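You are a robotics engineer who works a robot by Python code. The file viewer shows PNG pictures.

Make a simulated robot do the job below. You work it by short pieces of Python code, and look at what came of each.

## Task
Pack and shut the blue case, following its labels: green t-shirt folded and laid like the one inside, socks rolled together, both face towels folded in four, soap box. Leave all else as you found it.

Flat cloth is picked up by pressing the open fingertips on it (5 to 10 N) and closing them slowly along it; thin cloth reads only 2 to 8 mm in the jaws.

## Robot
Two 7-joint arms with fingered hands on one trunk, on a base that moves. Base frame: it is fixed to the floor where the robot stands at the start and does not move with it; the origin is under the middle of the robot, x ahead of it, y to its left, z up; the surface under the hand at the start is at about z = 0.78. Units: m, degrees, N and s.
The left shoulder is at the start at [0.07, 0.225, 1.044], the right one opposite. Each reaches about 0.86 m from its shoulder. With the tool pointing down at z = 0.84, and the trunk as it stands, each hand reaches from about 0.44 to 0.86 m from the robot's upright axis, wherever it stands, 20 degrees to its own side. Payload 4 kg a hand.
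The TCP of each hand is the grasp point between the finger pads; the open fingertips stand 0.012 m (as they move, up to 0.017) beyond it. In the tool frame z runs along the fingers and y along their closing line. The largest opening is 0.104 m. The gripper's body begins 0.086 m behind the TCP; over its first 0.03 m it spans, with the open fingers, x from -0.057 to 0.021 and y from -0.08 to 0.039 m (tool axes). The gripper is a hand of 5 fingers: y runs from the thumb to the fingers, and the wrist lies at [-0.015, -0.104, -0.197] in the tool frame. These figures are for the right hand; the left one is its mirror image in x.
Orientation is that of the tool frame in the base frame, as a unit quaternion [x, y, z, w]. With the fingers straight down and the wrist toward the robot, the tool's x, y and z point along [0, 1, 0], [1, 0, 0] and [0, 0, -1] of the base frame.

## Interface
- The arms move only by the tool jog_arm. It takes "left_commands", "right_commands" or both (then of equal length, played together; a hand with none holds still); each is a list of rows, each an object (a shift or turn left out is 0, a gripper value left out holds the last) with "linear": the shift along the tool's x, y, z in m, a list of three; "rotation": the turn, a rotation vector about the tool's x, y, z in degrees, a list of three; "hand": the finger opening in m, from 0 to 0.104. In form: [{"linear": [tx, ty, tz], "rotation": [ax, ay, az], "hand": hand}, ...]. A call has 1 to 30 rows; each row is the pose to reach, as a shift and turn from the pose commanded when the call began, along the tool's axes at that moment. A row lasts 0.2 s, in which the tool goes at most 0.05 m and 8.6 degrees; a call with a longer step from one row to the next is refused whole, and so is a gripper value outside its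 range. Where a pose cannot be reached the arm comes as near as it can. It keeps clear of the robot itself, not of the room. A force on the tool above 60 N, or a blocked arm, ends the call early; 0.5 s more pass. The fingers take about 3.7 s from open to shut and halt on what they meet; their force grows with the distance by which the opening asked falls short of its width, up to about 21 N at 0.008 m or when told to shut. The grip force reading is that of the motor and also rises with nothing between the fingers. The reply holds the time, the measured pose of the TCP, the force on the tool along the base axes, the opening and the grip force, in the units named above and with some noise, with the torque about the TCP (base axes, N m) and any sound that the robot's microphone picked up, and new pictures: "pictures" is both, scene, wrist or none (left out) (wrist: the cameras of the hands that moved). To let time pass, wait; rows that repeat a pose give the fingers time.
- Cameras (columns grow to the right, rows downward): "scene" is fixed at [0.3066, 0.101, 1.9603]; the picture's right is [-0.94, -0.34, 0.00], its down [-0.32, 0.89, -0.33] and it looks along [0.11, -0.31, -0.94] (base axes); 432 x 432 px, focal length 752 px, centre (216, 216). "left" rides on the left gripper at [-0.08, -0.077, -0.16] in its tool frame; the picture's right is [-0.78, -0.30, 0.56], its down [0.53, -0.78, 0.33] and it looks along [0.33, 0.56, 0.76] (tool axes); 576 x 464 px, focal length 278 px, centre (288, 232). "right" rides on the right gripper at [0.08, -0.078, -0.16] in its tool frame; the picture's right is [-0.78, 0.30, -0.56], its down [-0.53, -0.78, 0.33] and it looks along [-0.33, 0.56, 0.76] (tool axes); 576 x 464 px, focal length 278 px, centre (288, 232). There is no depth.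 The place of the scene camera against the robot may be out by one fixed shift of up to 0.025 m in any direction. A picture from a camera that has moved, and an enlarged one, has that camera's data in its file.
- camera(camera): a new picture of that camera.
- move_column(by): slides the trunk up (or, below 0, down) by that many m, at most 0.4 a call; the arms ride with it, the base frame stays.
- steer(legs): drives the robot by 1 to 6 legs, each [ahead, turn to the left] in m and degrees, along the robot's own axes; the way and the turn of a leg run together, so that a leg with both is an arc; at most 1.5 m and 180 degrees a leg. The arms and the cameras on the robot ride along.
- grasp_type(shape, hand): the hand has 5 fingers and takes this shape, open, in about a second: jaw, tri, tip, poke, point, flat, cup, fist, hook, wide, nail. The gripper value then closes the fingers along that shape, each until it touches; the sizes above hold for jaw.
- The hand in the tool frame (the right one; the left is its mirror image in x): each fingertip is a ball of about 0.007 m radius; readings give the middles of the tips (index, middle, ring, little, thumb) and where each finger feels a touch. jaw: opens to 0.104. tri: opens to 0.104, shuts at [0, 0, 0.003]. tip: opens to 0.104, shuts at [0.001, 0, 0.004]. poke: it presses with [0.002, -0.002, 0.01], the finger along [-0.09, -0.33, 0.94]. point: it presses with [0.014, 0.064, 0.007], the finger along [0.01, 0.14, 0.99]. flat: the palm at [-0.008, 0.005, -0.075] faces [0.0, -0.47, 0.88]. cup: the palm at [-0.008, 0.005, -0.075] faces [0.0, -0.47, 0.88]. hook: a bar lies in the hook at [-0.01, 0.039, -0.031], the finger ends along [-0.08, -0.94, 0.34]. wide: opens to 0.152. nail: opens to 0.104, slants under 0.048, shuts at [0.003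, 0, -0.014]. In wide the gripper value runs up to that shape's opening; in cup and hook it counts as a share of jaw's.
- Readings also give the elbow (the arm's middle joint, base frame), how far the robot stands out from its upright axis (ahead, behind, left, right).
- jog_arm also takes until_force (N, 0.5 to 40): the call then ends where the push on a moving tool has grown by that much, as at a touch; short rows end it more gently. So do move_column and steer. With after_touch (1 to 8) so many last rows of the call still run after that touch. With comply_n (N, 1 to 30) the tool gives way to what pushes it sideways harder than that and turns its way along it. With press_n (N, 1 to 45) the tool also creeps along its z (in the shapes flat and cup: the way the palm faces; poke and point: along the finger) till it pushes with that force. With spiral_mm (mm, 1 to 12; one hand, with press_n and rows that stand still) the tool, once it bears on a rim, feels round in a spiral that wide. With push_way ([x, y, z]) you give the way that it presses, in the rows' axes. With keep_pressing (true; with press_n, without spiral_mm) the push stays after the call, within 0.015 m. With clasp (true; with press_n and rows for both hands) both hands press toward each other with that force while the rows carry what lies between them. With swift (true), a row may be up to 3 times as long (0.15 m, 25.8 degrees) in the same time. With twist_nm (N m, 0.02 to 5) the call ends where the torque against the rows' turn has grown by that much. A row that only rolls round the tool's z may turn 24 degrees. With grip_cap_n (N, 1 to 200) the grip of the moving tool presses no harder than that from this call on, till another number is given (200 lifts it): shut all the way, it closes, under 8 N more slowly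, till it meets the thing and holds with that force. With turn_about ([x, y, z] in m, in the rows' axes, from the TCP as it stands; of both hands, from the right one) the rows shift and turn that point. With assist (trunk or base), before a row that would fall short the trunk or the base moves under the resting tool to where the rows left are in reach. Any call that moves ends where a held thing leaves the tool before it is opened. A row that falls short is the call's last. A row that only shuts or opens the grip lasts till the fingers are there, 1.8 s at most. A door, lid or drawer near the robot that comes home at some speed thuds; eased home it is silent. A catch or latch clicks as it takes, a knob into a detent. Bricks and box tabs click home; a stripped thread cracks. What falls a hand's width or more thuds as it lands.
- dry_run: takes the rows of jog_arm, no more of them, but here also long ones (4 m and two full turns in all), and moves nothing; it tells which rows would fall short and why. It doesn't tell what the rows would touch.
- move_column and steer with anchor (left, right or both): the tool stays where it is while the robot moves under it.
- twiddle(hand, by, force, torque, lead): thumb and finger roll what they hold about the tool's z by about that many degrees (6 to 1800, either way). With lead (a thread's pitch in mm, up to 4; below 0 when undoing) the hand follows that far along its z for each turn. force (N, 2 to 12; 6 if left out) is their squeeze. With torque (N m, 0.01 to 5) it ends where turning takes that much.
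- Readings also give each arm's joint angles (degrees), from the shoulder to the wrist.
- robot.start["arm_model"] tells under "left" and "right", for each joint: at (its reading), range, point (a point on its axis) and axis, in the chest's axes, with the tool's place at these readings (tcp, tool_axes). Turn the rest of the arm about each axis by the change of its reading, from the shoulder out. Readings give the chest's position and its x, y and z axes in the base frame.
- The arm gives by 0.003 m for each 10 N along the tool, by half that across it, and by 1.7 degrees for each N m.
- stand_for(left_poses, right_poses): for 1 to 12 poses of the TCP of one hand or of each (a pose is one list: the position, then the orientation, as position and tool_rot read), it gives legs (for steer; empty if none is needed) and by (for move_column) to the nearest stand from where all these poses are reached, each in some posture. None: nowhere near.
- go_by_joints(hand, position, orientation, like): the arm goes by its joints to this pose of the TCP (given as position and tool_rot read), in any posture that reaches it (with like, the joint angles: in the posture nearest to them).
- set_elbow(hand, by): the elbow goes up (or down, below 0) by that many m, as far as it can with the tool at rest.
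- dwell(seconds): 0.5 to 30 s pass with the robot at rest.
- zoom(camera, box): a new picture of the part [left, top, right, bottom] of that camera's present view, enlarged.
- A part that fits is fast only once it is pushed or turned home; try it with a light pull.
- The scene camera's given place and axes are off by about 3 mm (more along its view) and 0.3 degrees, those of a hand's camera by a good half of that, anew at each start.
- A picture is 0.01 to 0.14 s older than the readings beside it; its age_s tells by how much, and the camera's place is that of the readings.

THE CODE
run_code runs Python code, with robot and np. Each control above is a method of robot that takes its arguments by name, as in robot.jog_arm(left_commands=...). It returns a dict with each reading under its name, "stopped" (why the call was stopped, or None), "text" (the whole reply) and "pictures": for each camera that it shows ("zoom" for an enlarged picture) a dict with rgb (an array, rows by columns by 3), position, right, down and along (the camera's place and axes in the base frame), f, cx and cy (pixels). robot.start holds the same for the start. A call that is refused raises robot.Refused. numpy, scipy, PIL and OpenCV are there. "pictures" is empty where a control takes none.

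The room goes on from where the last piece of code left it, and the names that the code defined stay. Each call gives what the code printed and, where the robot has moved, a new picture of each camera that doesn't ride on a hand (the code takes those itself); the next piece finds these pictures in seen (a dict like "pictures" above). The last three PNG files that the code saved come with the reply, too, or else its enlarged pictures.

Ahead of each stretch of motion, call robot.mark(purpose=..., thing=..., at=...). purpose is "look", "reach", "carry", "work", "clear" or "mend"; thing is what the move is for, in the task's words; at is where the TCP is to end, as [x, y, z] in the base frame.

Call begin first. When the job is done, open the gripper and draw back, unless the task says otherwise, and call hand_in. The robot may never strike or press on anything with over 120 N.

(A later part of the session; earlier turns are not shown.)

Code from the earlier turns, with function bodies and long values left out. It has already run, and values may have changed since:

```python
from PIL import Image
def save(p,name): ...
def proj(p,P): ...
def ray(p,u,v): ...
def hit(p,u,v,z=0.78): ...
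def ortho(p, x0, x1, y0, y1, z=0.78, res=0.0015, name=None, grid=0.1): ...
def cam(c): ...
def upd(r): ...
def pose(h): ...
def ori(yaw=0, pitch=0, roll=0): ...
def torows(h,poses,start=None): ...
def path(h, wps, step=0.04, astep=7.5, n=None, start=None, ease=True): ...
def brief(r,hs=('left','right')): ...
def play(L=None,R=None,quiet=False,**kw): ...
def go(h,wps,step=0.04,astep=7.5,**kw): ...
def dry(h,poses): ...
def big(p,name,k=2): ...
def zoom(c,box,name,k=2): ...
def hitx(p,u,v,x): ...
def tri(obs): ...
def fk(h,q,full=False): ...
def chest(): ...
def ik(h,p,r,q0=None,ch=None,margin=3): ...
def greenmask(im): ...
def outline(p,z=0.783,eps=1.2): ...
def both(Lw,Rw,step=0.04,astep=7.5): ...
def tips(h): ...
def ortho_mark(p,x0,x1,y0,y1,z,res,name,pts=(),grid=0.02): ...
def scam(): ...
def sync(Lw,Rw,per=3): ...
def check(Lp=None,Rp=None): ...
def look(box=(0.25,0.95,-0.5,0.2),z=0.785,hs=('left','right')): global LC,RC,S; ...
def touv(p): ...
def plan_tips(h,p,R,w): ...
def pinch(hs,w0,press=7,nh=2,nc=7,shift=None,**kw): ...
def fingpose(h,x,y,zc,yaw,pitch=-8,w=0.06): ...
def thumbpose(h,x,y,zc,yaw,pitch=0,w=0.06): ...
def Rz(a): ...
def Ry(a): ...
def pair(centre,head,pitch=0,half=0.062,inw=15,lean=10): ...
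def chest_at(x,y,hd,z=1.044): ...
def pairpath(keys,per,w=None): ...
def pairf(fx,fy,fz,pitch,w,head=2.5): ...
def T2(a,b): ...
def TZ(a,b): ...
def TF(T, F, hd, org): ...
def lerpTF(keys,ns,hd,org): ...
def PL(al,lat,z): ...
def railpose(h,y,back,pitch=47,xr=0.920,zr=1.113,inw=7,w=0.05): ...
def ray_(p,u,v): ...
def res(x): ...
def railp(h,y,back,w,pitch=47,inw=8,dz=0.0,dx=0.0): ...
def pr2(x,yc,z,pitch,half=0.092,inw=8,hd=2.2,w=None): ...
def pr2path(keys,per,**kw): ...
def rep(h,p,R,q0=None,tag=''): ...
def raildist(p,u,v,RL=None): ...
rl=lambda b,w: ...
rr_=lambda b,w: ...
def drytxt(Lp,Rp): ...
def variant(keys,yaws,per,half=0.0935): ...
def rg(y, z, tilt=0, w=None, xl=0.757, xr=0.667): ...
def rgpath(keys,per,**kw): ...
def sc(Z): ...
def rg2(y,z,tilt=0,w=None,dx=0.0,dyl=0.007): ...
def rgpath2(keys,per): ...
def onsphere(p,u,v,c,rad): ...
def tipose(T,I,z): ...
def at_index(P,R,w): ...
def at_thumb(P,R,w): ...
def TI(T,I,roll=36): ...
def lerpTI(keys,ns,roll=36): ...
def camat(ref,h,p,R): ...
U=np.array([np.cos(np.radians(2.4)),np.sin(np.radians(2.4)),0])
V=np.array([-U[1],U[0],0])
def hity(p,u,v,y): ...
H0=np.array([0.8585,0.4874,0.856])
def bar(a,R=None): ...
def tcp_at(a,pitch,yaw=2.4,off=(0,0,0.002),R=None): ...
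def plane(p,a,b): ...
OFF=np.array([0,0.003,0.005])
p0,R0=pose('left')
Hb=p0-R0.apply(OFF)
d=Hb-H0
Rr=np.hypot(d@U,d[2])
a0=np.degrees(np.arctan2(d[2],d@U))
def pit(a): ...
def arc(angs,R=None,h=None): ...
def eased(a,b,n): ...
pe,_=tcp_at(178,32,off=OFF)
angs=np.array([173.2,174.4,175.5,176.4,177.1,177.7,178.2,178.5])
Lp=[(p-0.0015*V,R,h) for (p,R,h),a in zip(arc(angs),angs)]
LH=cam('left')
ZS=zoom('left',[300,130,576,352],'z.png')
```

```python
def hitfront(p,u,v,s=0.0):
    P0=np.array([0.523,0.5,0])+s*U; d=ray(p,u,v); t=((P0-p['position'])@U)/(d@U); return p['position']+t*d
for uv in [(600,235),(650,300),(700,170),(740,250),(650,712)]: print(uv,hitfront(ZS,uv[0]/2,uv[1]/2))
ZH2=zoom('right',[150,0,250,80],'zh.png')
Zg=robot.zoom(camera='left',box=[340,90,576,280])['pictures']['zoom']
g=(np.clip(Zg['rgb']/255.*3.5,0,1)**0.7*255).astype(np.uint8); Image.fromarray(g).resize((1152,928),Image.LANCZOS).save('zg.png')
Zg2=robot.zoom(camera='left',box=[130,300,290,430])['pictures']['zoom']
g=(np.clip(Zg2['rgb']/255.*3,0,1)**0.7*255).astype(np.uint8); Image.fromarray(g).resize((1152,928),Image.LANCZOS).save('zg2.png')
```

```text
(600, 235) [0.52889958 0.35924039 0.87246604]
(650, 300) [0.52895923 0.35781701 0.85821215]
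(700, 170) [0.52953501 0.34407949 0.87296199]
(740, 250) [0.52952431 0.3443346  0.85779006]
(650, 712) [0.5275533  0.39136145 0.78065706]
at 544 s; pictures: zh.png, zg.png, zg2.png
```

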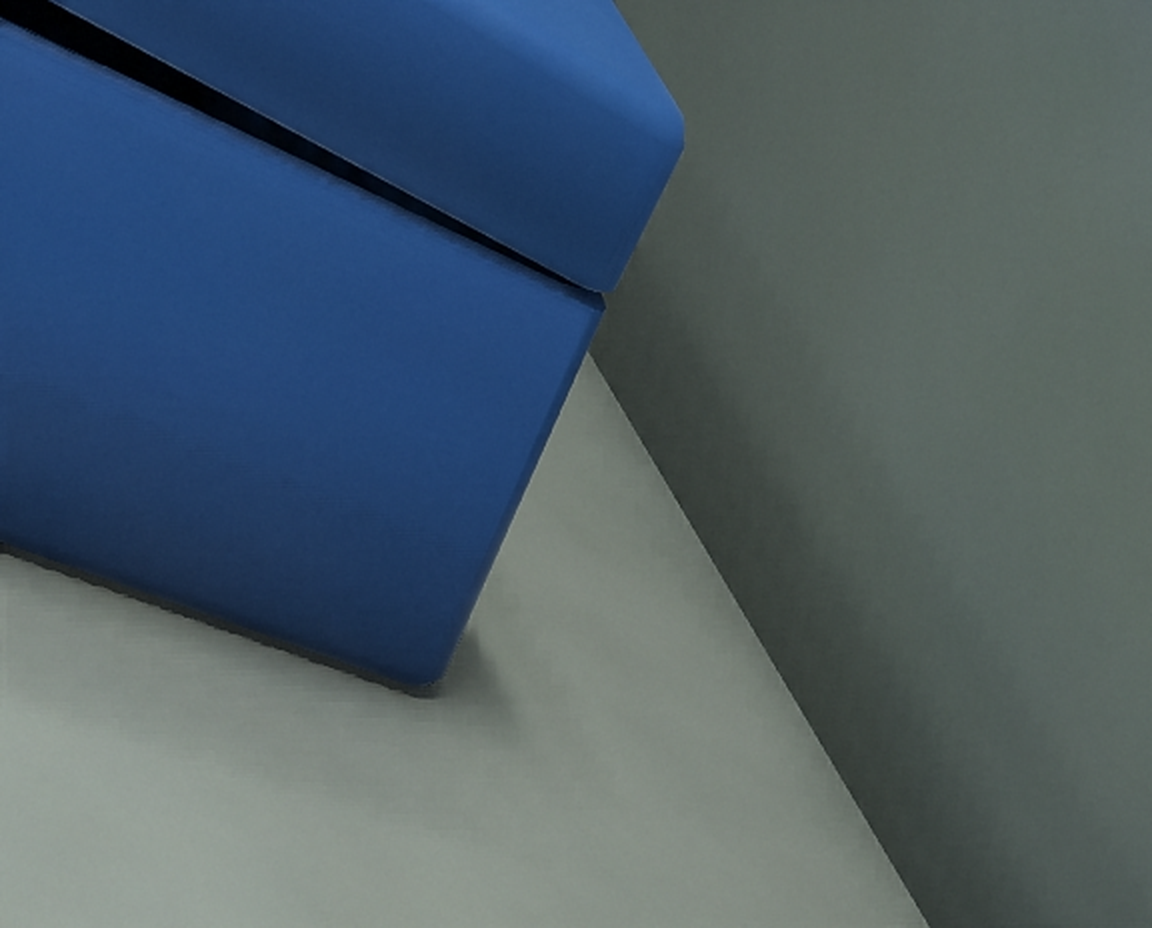

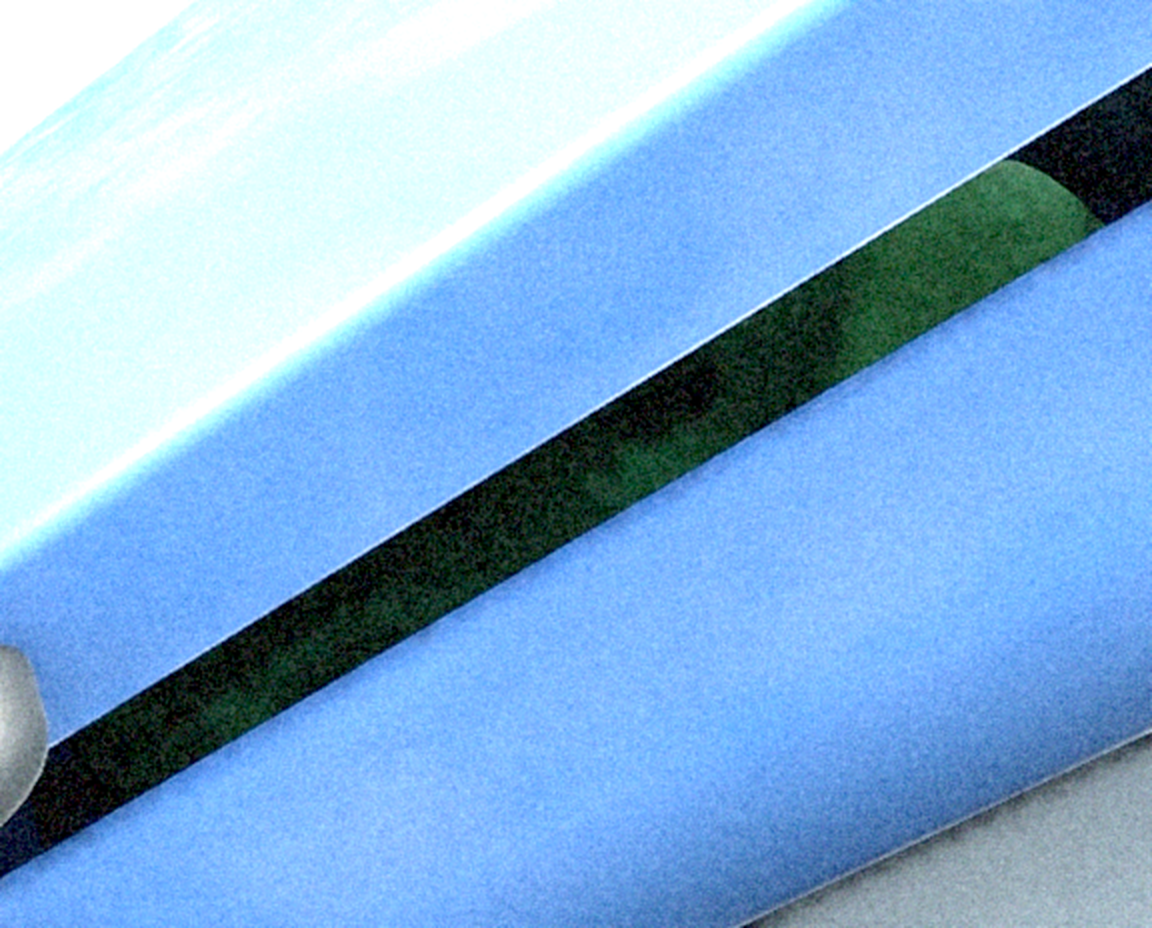

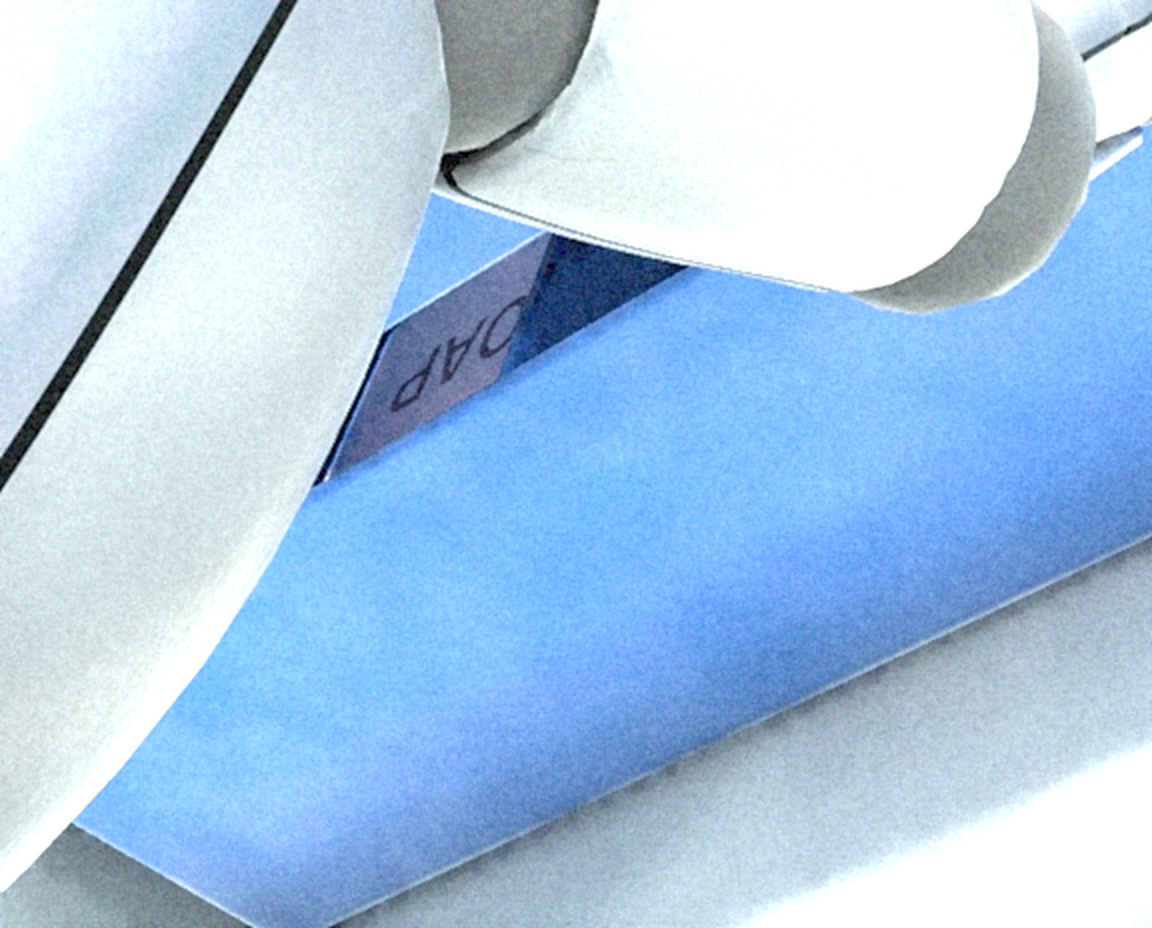

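```python
p0,R0=pose('left')
Lp=[(p0+np.array([-0.0008*k/6,0,-dz]),R0,None) for k,dz in enumerate([0.003,0.006,0.009,0.012,0.014,0.016,0.017])]
if check(Lp):
    r=play(Lp,until_force=13)
    print([l for l in r['text'].split('\n') if not l.startswith('right')][:14]); print([k for k in r if 'sound' in k], r.get('sound'))
LH=cam('left'); big(LH,'lh.png'); ZS=zoom('left',[300,130,576,352],'z.png')
```

```text
t 546.6 stopped: stopped in row 7 (left hand): the held thing left the tool; the commanded pose is now the measured one
  left [0.5079 0.469  0.8663] y [0.84 0.03 0.54] z [ 0.54  0.01 -0.84] F [-0.5, -0.7, 2.0] w 0.0001 gf 11.8 J [96.4, 133.9, -107.7, 132.1, 51.0, -15.6, 29.0] elb [0.006, 0.49, 1.016]
   left joints allow a turn about the tool's z of: [280.0, -50.0] | stopped in row 7 (left hand): the held thing left the tool; the commanded pose is now the measured one | left_touch: [[-0.0082, 0.007, -0.0166], [0.0115, 0.0307, -0.0139], [0.0289, 0.0264, -0.0067], [0.0439, 0.0059, -0.0178], -]
['t: 546.6', 'left_position: [0.5079, 0.469, 0.8663]', 'left_tool_rot: [0.667, 0.69, 0.2, 0.196]', 'left_force: [-0.5, -0.7, 2.0]', 'left_torque: [0.01, -0.23, 0.22]', 'left_grip_width: 0.0001', 'left_finger_force: 11.8', 'left_shape: jaw', 'left_fingertips: [[-0.0053, 0.0036, 0.0029], [0.0099, 0.0016, 0.0018], [0.0273, 0.0064, -0.001], [0.0427, 0.0071, -0.0112], [0.0007, -0.0041, 0.0004]]', 'left_touch: [[-0.0082, 0.007, -0.0166], [0.0115, 0.0307, -0.0139], [0.0289, 0.0264, -0.0067], [0.0439, 0.0059, -0.0178], -]', 'left_joint angles: [96.4, 133.9, -107.7, 132.1, 51.0, -15.6, 29.0]', 'left_elbow: [0.006, 0.49, 1.016]', "left joints allow a turn about the tool's z of: [280.0, -50.0]", 'trunk travel left (down, up): [-0.541, 0.399]']
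[] None
at 547 s; pictures: scene, lh.png, z.png
```

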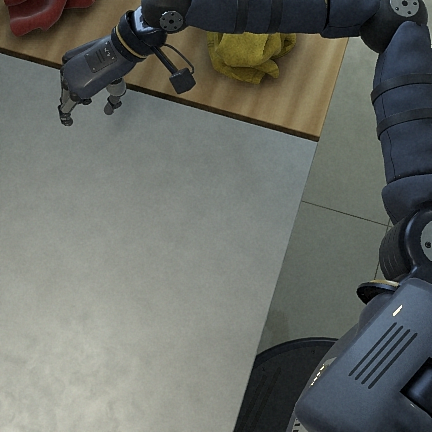

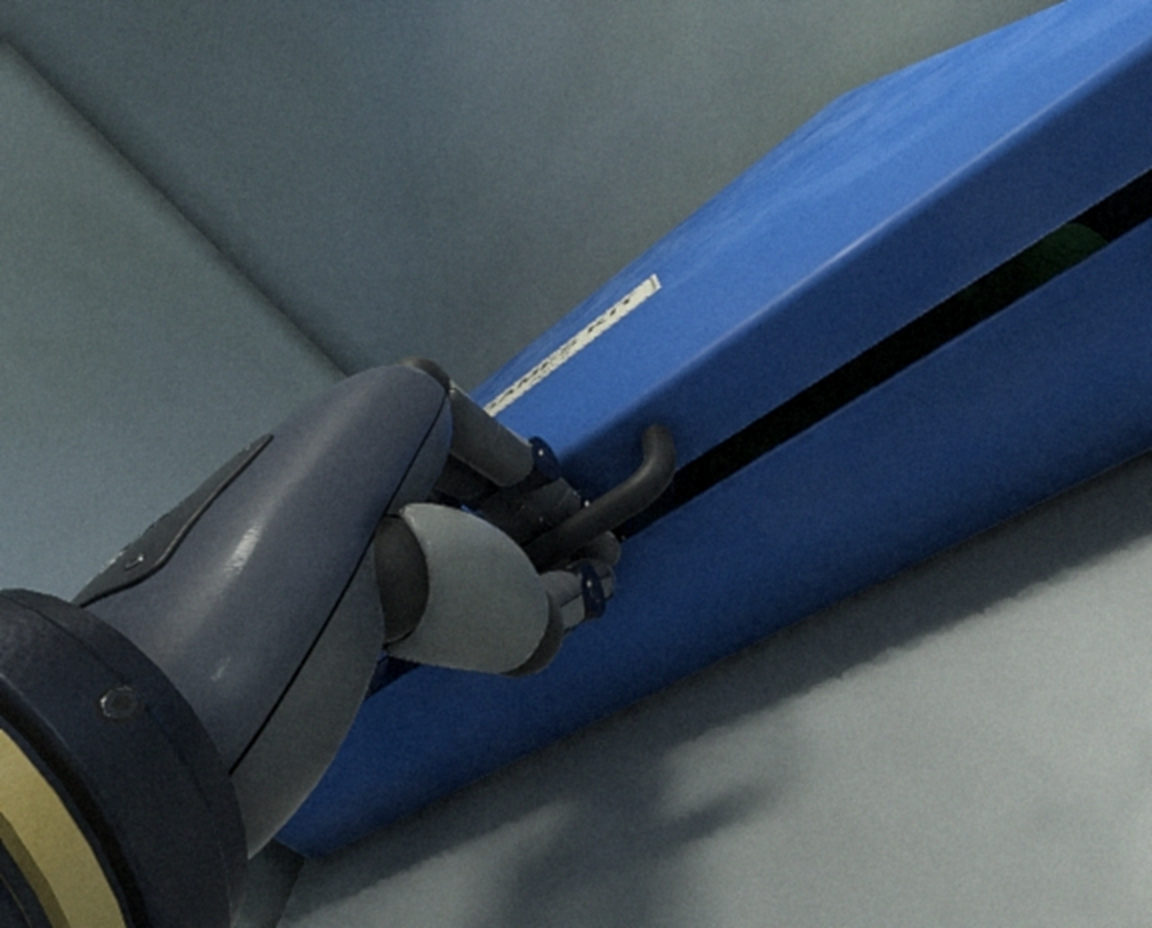

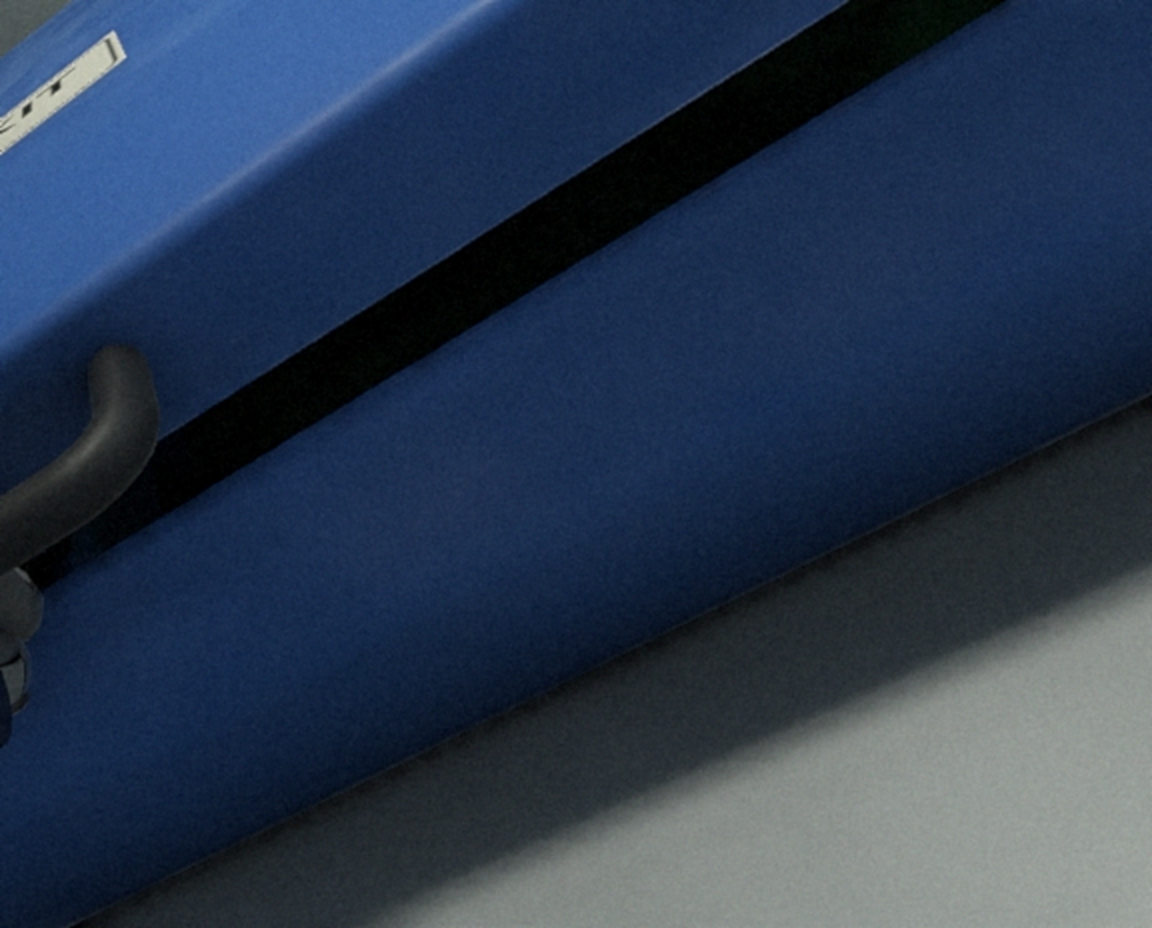

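```python
p0,R0=pose('left')
Rp_=ori(2.4,28)
robot.mark(purpose='reach',thing='lid of the blue case',at=[0.553,0.475,0.915])
Lp=[(p0+np.array([-dx,0,dz]),R0,0.028) for dx,dz in[(0.0005,0.002),(0.002,0.004),(0.004,0.006),(0.006,0.008),(0.008,0.011),(0.010,0.016)]]
st=(Lp[-1][0],R0)
Lp+=path('left',[(p0+np.array([-0.011,0,0.04]),R0,0.028),(np.array([0.512,0.472,0.935]),ori(2.4,30),0.012),(np.array([0.545,0.475,0.932]),Rp_,0.0),(np.array([0.553,0.475,0.917]),Rp_,0.0)],step=0.017,start=st)
print(len(Lp))
if check(Lp):
    r=play(Lp,grip_cap_n=10)
LH=cam('left'); big(LH,'lh.png'); ZH3=zoom('right',[100,0,250,120],'zh.png'); print(tips('left'))
```

```text
14
t 549.9 stopped: None
  left [0.5534 0.4761 0.9161] y [0.88 0.04 0.47] z [ 0.47  0.02 -0.88] F [-1.6, -1.5, 0.0] w 0.0 gf 2.7 J [81.3, 123.1, -86.6, 127.4, 59.5, -22.5, 35.6] elb [0.061, 0.521, 1.072]
   left joints allow a turn about the tool's z of: [0.0, -130.0]
[[0.55960007 0.47014311 0.9145493 ]
 [0.55695642 0.48704479 0.91365798]
 [0.55601035 0.50383918 0.91787025]
 [0.55151582 0.5183171  0.92910409]
 [0.54989353 0.47583068 0.91058891]]
at 550 s; pictures: scene, lh.png, zh.png
```

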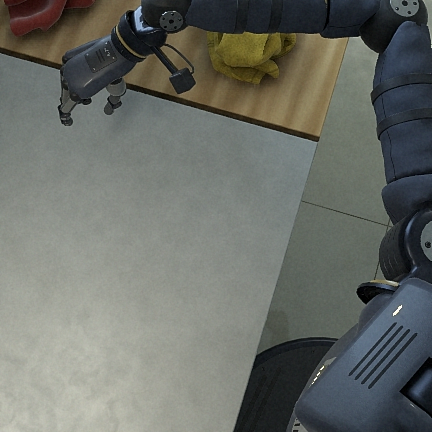

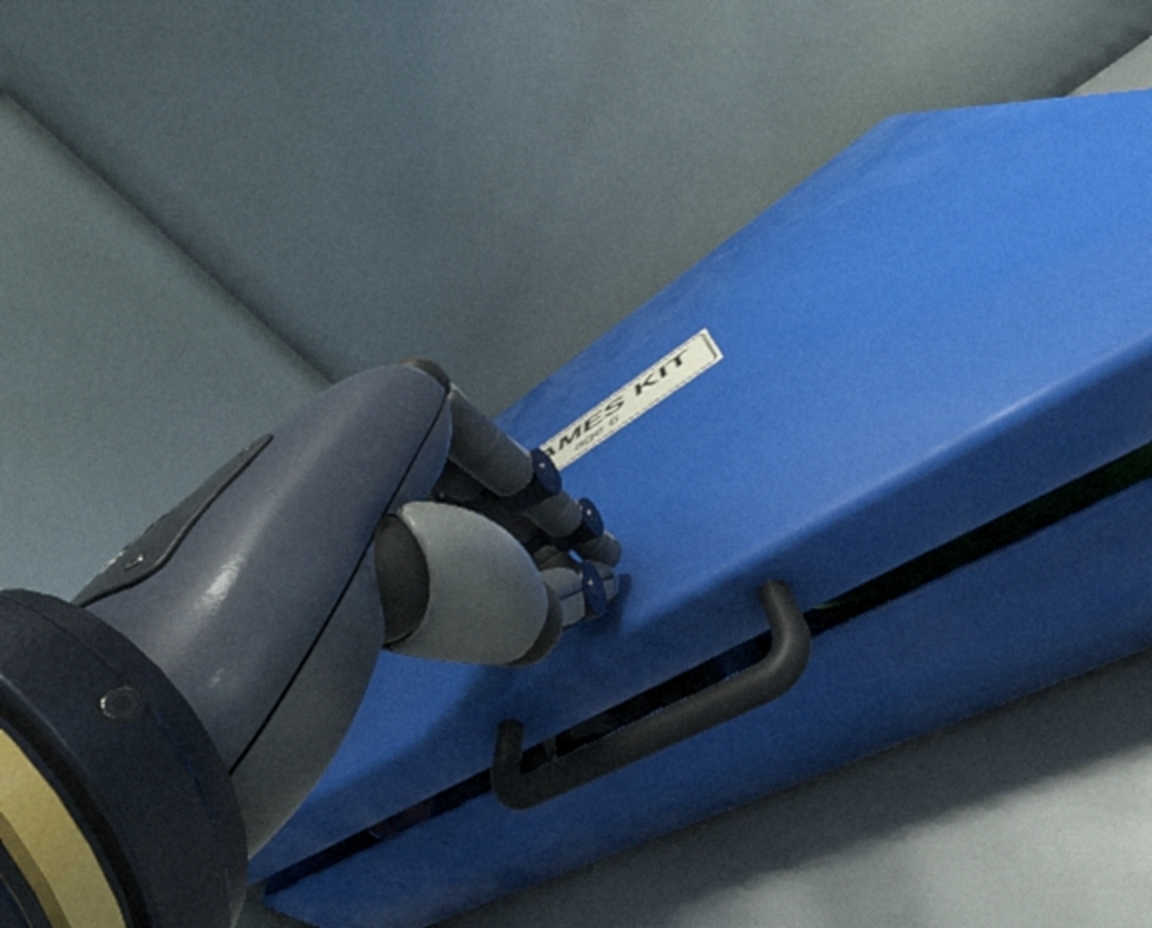

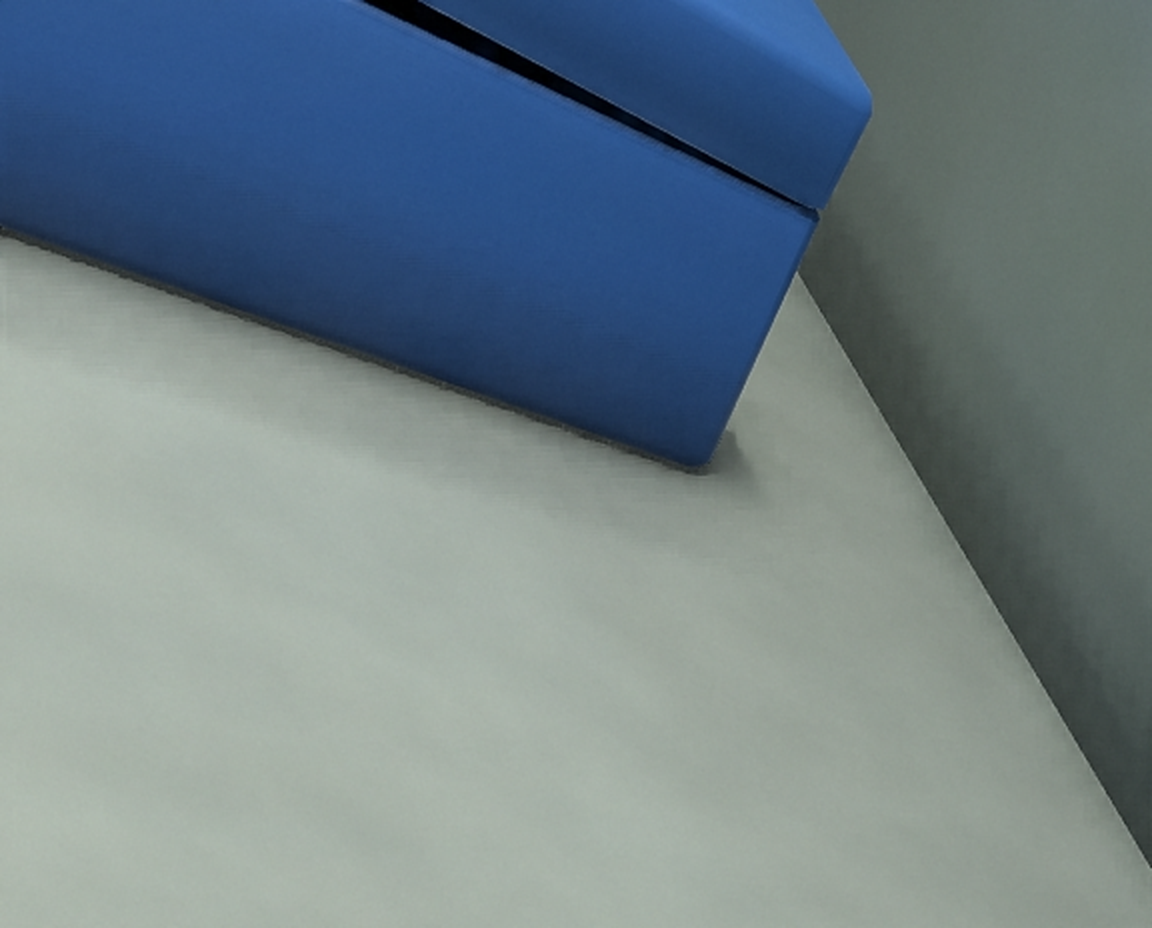

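```python
for i,box in enumerate([[225,320,345,417],[340,250,460,347],[120,368,240,464]]):
    Zg=robot.zoom(camera='left',box=box)['pictures']['zoom']
    g=(np.clip(Zg['rgb']/255.*2.5,0,1)**0.7*255).astype(np.uint8); Image.fromarray(g).resize((1152,928),Image.LANCZOS).save(f'zg{i}.png')
for uv in [(1000,513),(1000,555),(1000,420),(1000,720)]: print(uv,hitfront(LH,uv[0]/2,uv[1]/2))
```

```text
(1000, 513) [0.52866237 0.36490003 0.8854137 ]
(1000, 555) [0.52847607 0.36934484 0.87082361]
(1000, 420) [0.52901558 0.35647263 0.91307664]
(1000, 720) [0.5275072  0.39246137 0.7949436 ]
at 550 s; pictures: zg0.png, zg1.png, zg2.png
```

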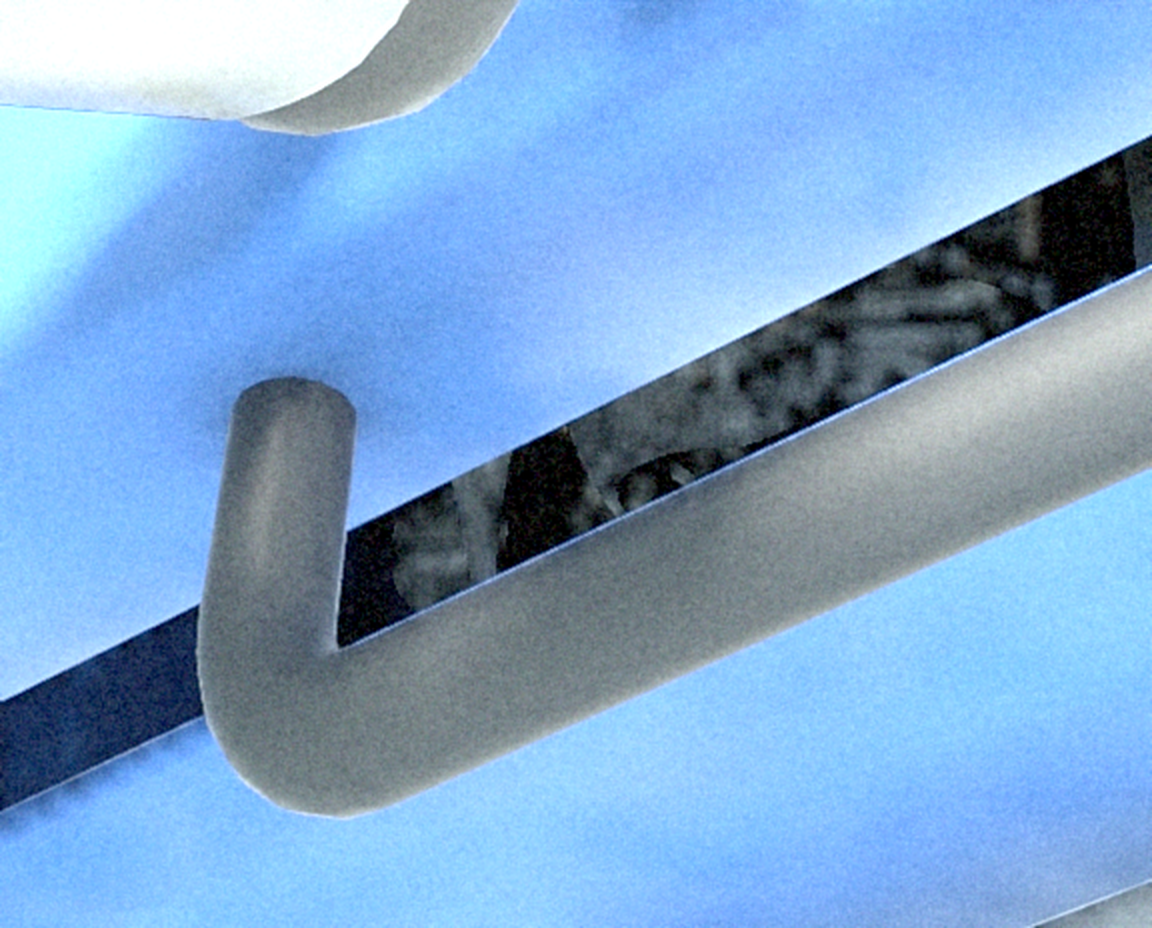

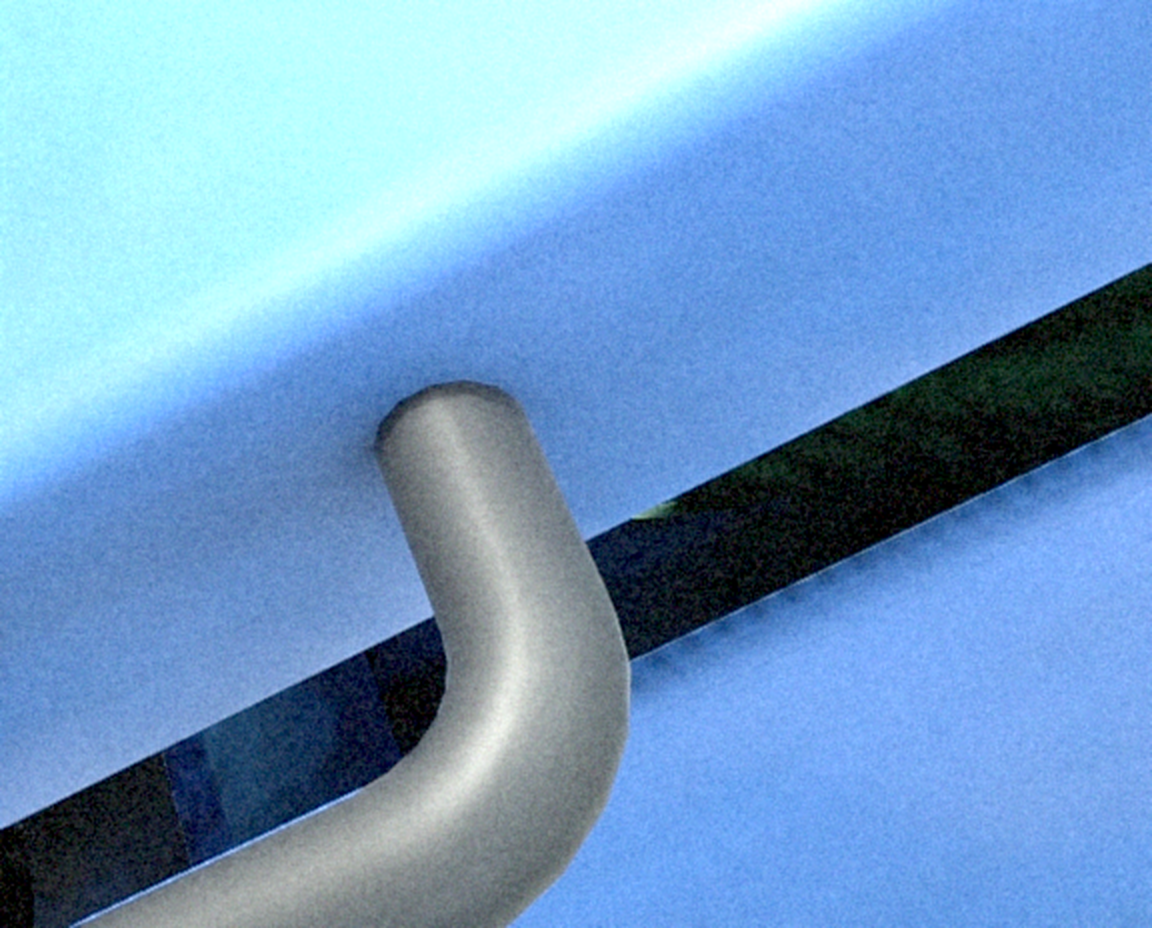

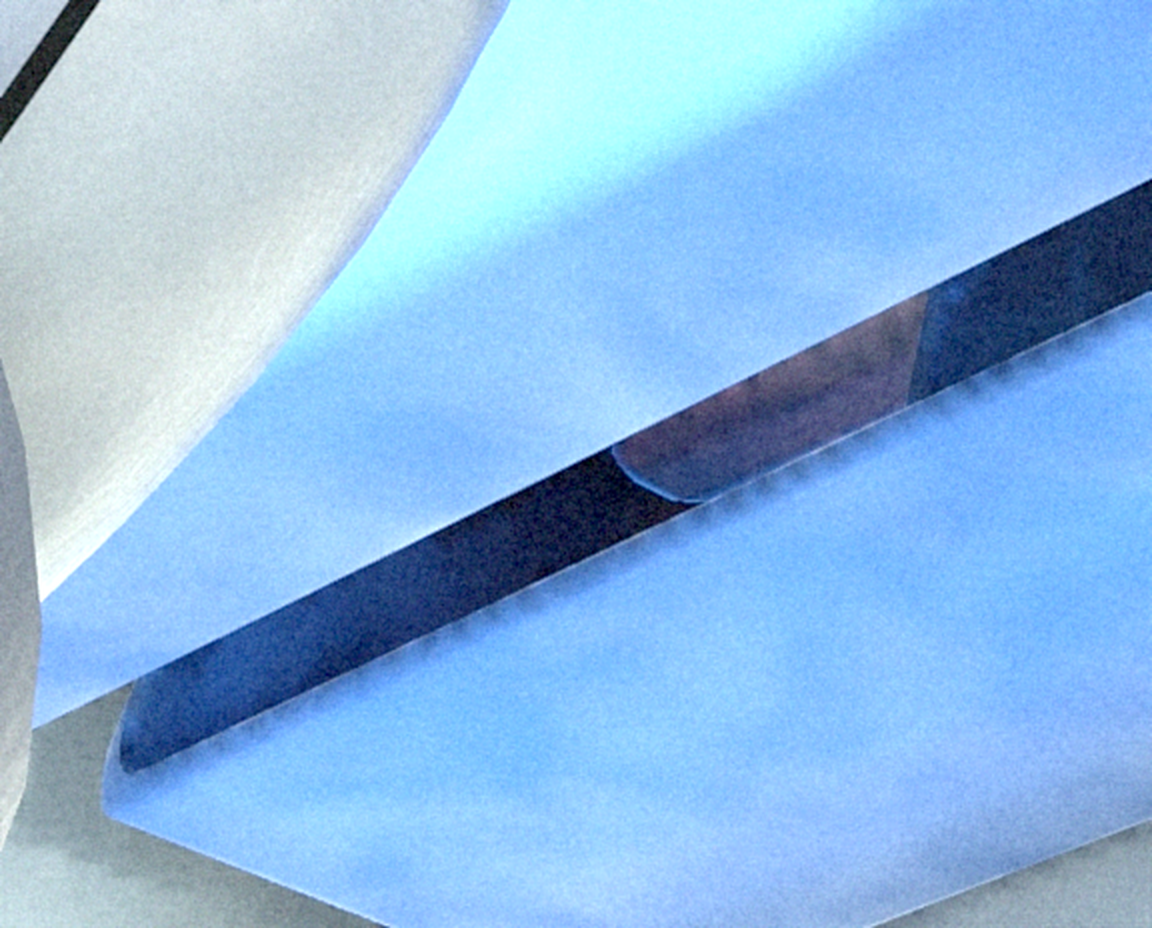

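```python
print('corner',hit(ZH3,705/2,470/2,0.782))
p0,R0=pose('left')
robot.mark(purpose='work',thing='lid of the blue case',at=[0.555,0.476,0.897])
Lp=[(p0+np.array([0.002*min(1,dz/0.006),0,-dz]),R0,None) for dz in np.arange(0.003,0.0301,0.003)]
if check(Lp):
    r=play(Lp,until_force=22,grip_cap_n=200)
    print([l for l in r['text'].split('\n') if not l.startswith('right')])
LH=cam('left'); big(LH,'lh.png')
```

```text
corner [0.87019358 0.24359679 0.782     ]
t 552.4 stopped: None
  left [0.5536 0.4753 0.8948] y [0.88 0.04 0.48] z [ 0.48  0.02 -0.88] F [-4.7, -0.9, 14.1] w 0.0 gf 12.7 J [84.7, 122.3, -93.2, 127.0, 51.9, -20.9, 39.7] elb [0.063, 0.523, 1.06]
   left joints allow a turn about the tool's z of: [10.0, -130.0] | heard: click | left_touch: [-, [0.009, 0.0017, 0.0078], -, -, -]
['t: 552.4', 'left_position: [0.5536, 0.4753, 0.8948]', 'left_tool_rot: [0.671, 0.699, 0.178, 0.172]', 'left_force: [-4.7, -0.9, 14.1]', 'left_torque: [0.16, -0.45, 0.37]', 'left_grip_width: 0.0', 'left_finger_force: 12.7', 'left_shape: jaw', 'left_fingertips: [[-0.006, 0.0061, 0.005], [0.0108, 0.0033, 0.0033], [0.0276, 0.0042, 0.0001], [0.0414, 0.0046, -0.0116], [0.001, 0.0012, -0.0003]]', 'left_touch: [-, [0.009, 0.0017, 0.0078], -, -, -]', 'left_joint angles: [84.7, 122.3, -93.2, 127.0, 51.9, -20.9, 39.7]', 'left_elbow: [0.063, 0.523, 1.06]', "left joints allow a turn about the tool's z of: [10.0, -130.0]", 'trunk travel left (down, up): [-0.541, 0.399]', 'robot x, y, heading: [0.0918, -0.0001, -6.0]', 'stands out: [0.64, 0.27, 0.58, 0.58]', 'chest position: [0.095, 0.0003, 1.0465]', 'chest axes: [[0.9942, -0.1071, 0.0016], [0.1071, 0.9942, 0.0015], [-0.0017, -0.0014, 1.0]]', 'heard: click']
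at 552 s; pictures: scene, lh.png
```

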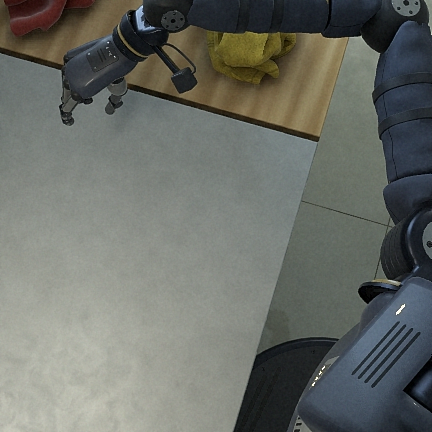

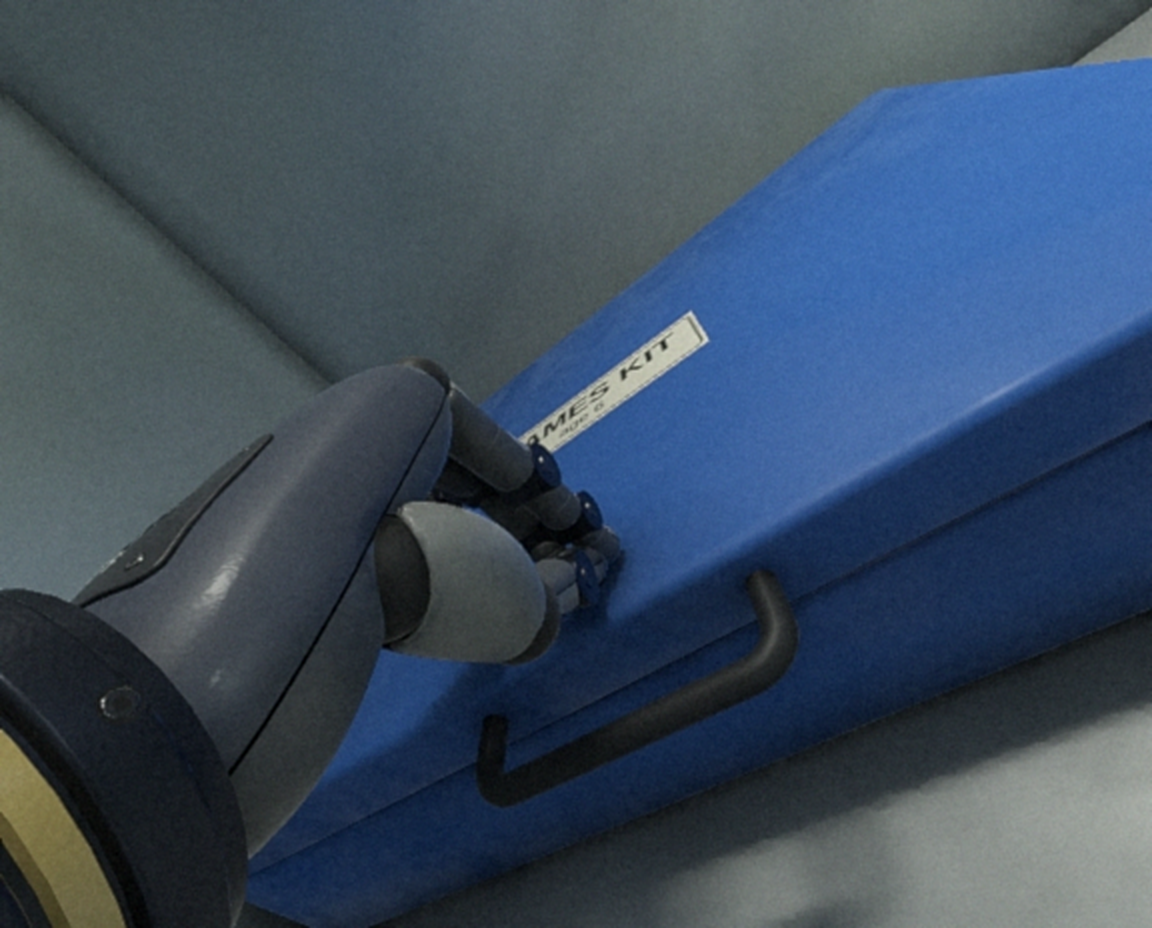

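```python
p0,R0=pose('left')
pe=np.array([0.52,0.42,1.04])
robot.mark(purpose='clear',thing='lid of the blue case',at=[float(x) for x in pe])
Lp=path('left',[(p0+np.array([-0.003,0,0.03]),R0,0.0),(p0+np.array([-0.012,-0.015,0.08]),ori(2.4,22),0.07),(pe,ori(2.4,14),0.07)],step=0.025)
print(len(Lp))
if check(Lp):
    r=play(Lp)
LH=cam('left'); big(LH,'lh.png'); ZH4=zoom('right',[100,0,250,120],'zh.png')
```

```text
8
t 554.4 stopped: None
  left [0.5238 0.421  1.0318] y [0.97 0.05 0.23] z [ 0.23  0.01 -0.97] F [-1.5, 1.2, -0.2] w 0.0709 gf 0.1 J [71.7, 116.6, -45.1, 127.3, 91.6, -61.8, 29.0] elb [0.099, 0.531, 1.102]
   left joints allow a turn about the tool's z of: [110.0, -50.0]
at 554 s; pictures: scene, lh.png, zh.png
```

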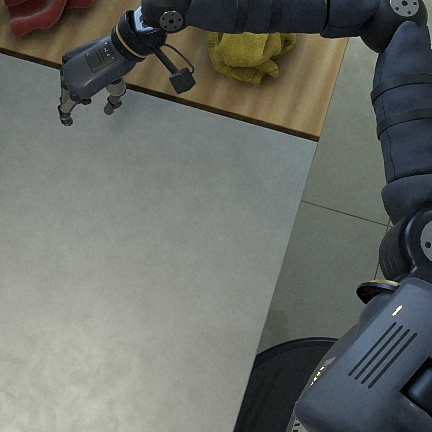

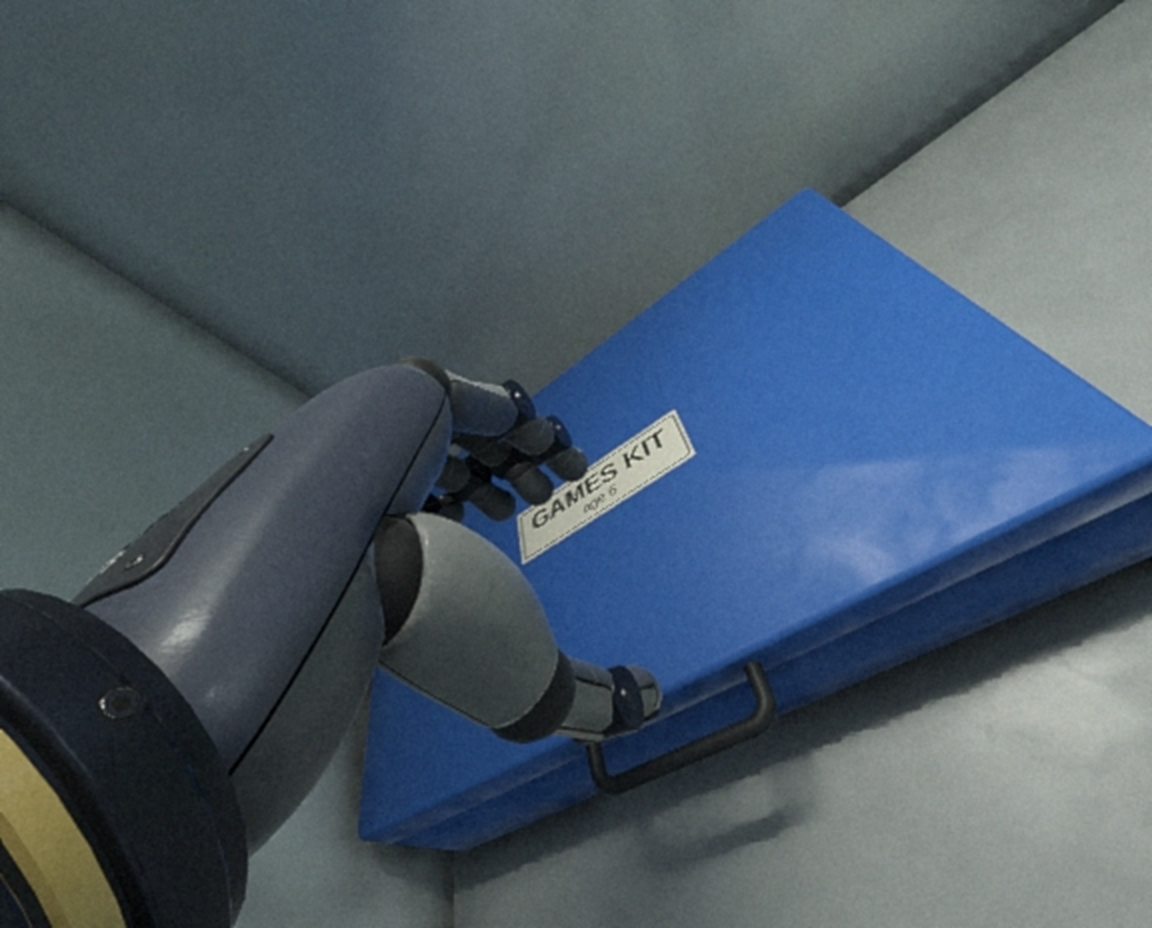

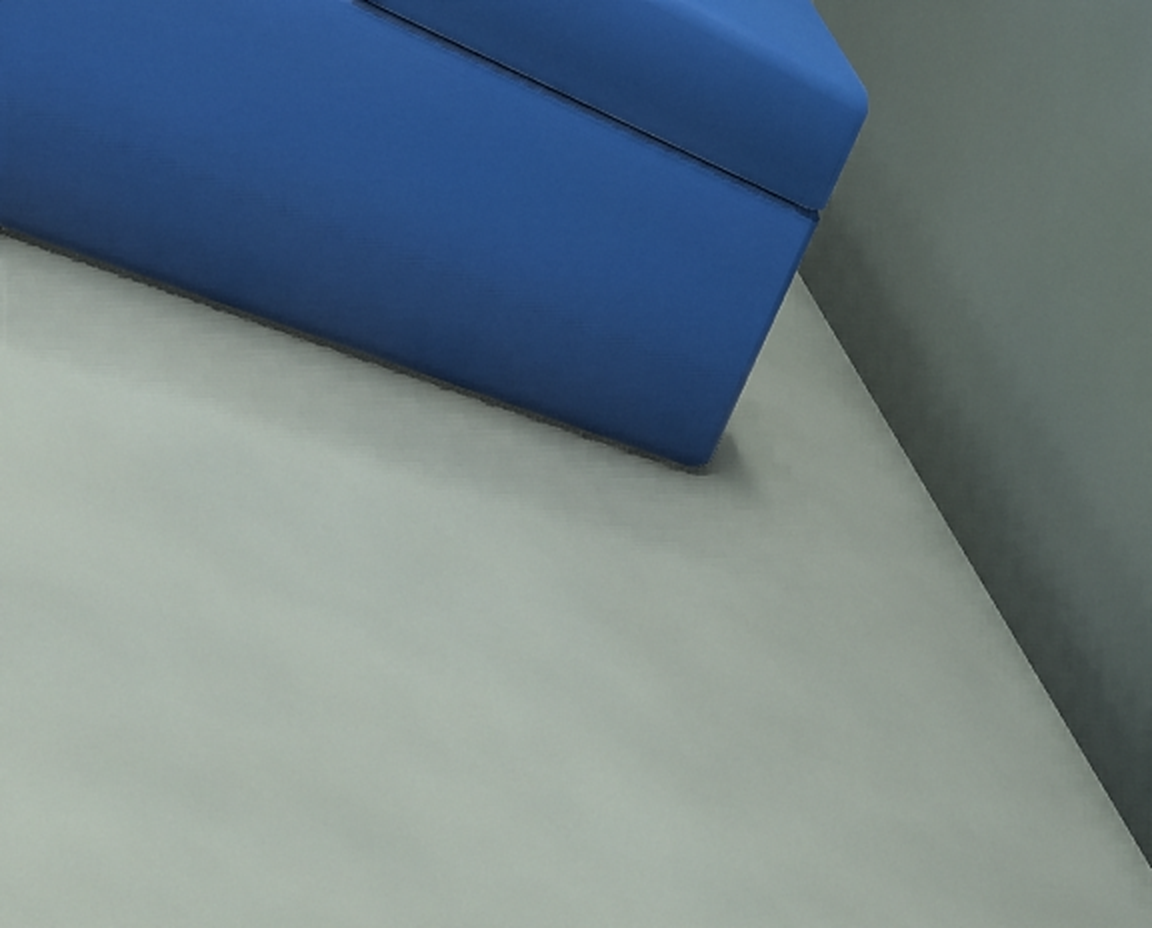

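Request:
hand_in()

```text
Handed in.
```

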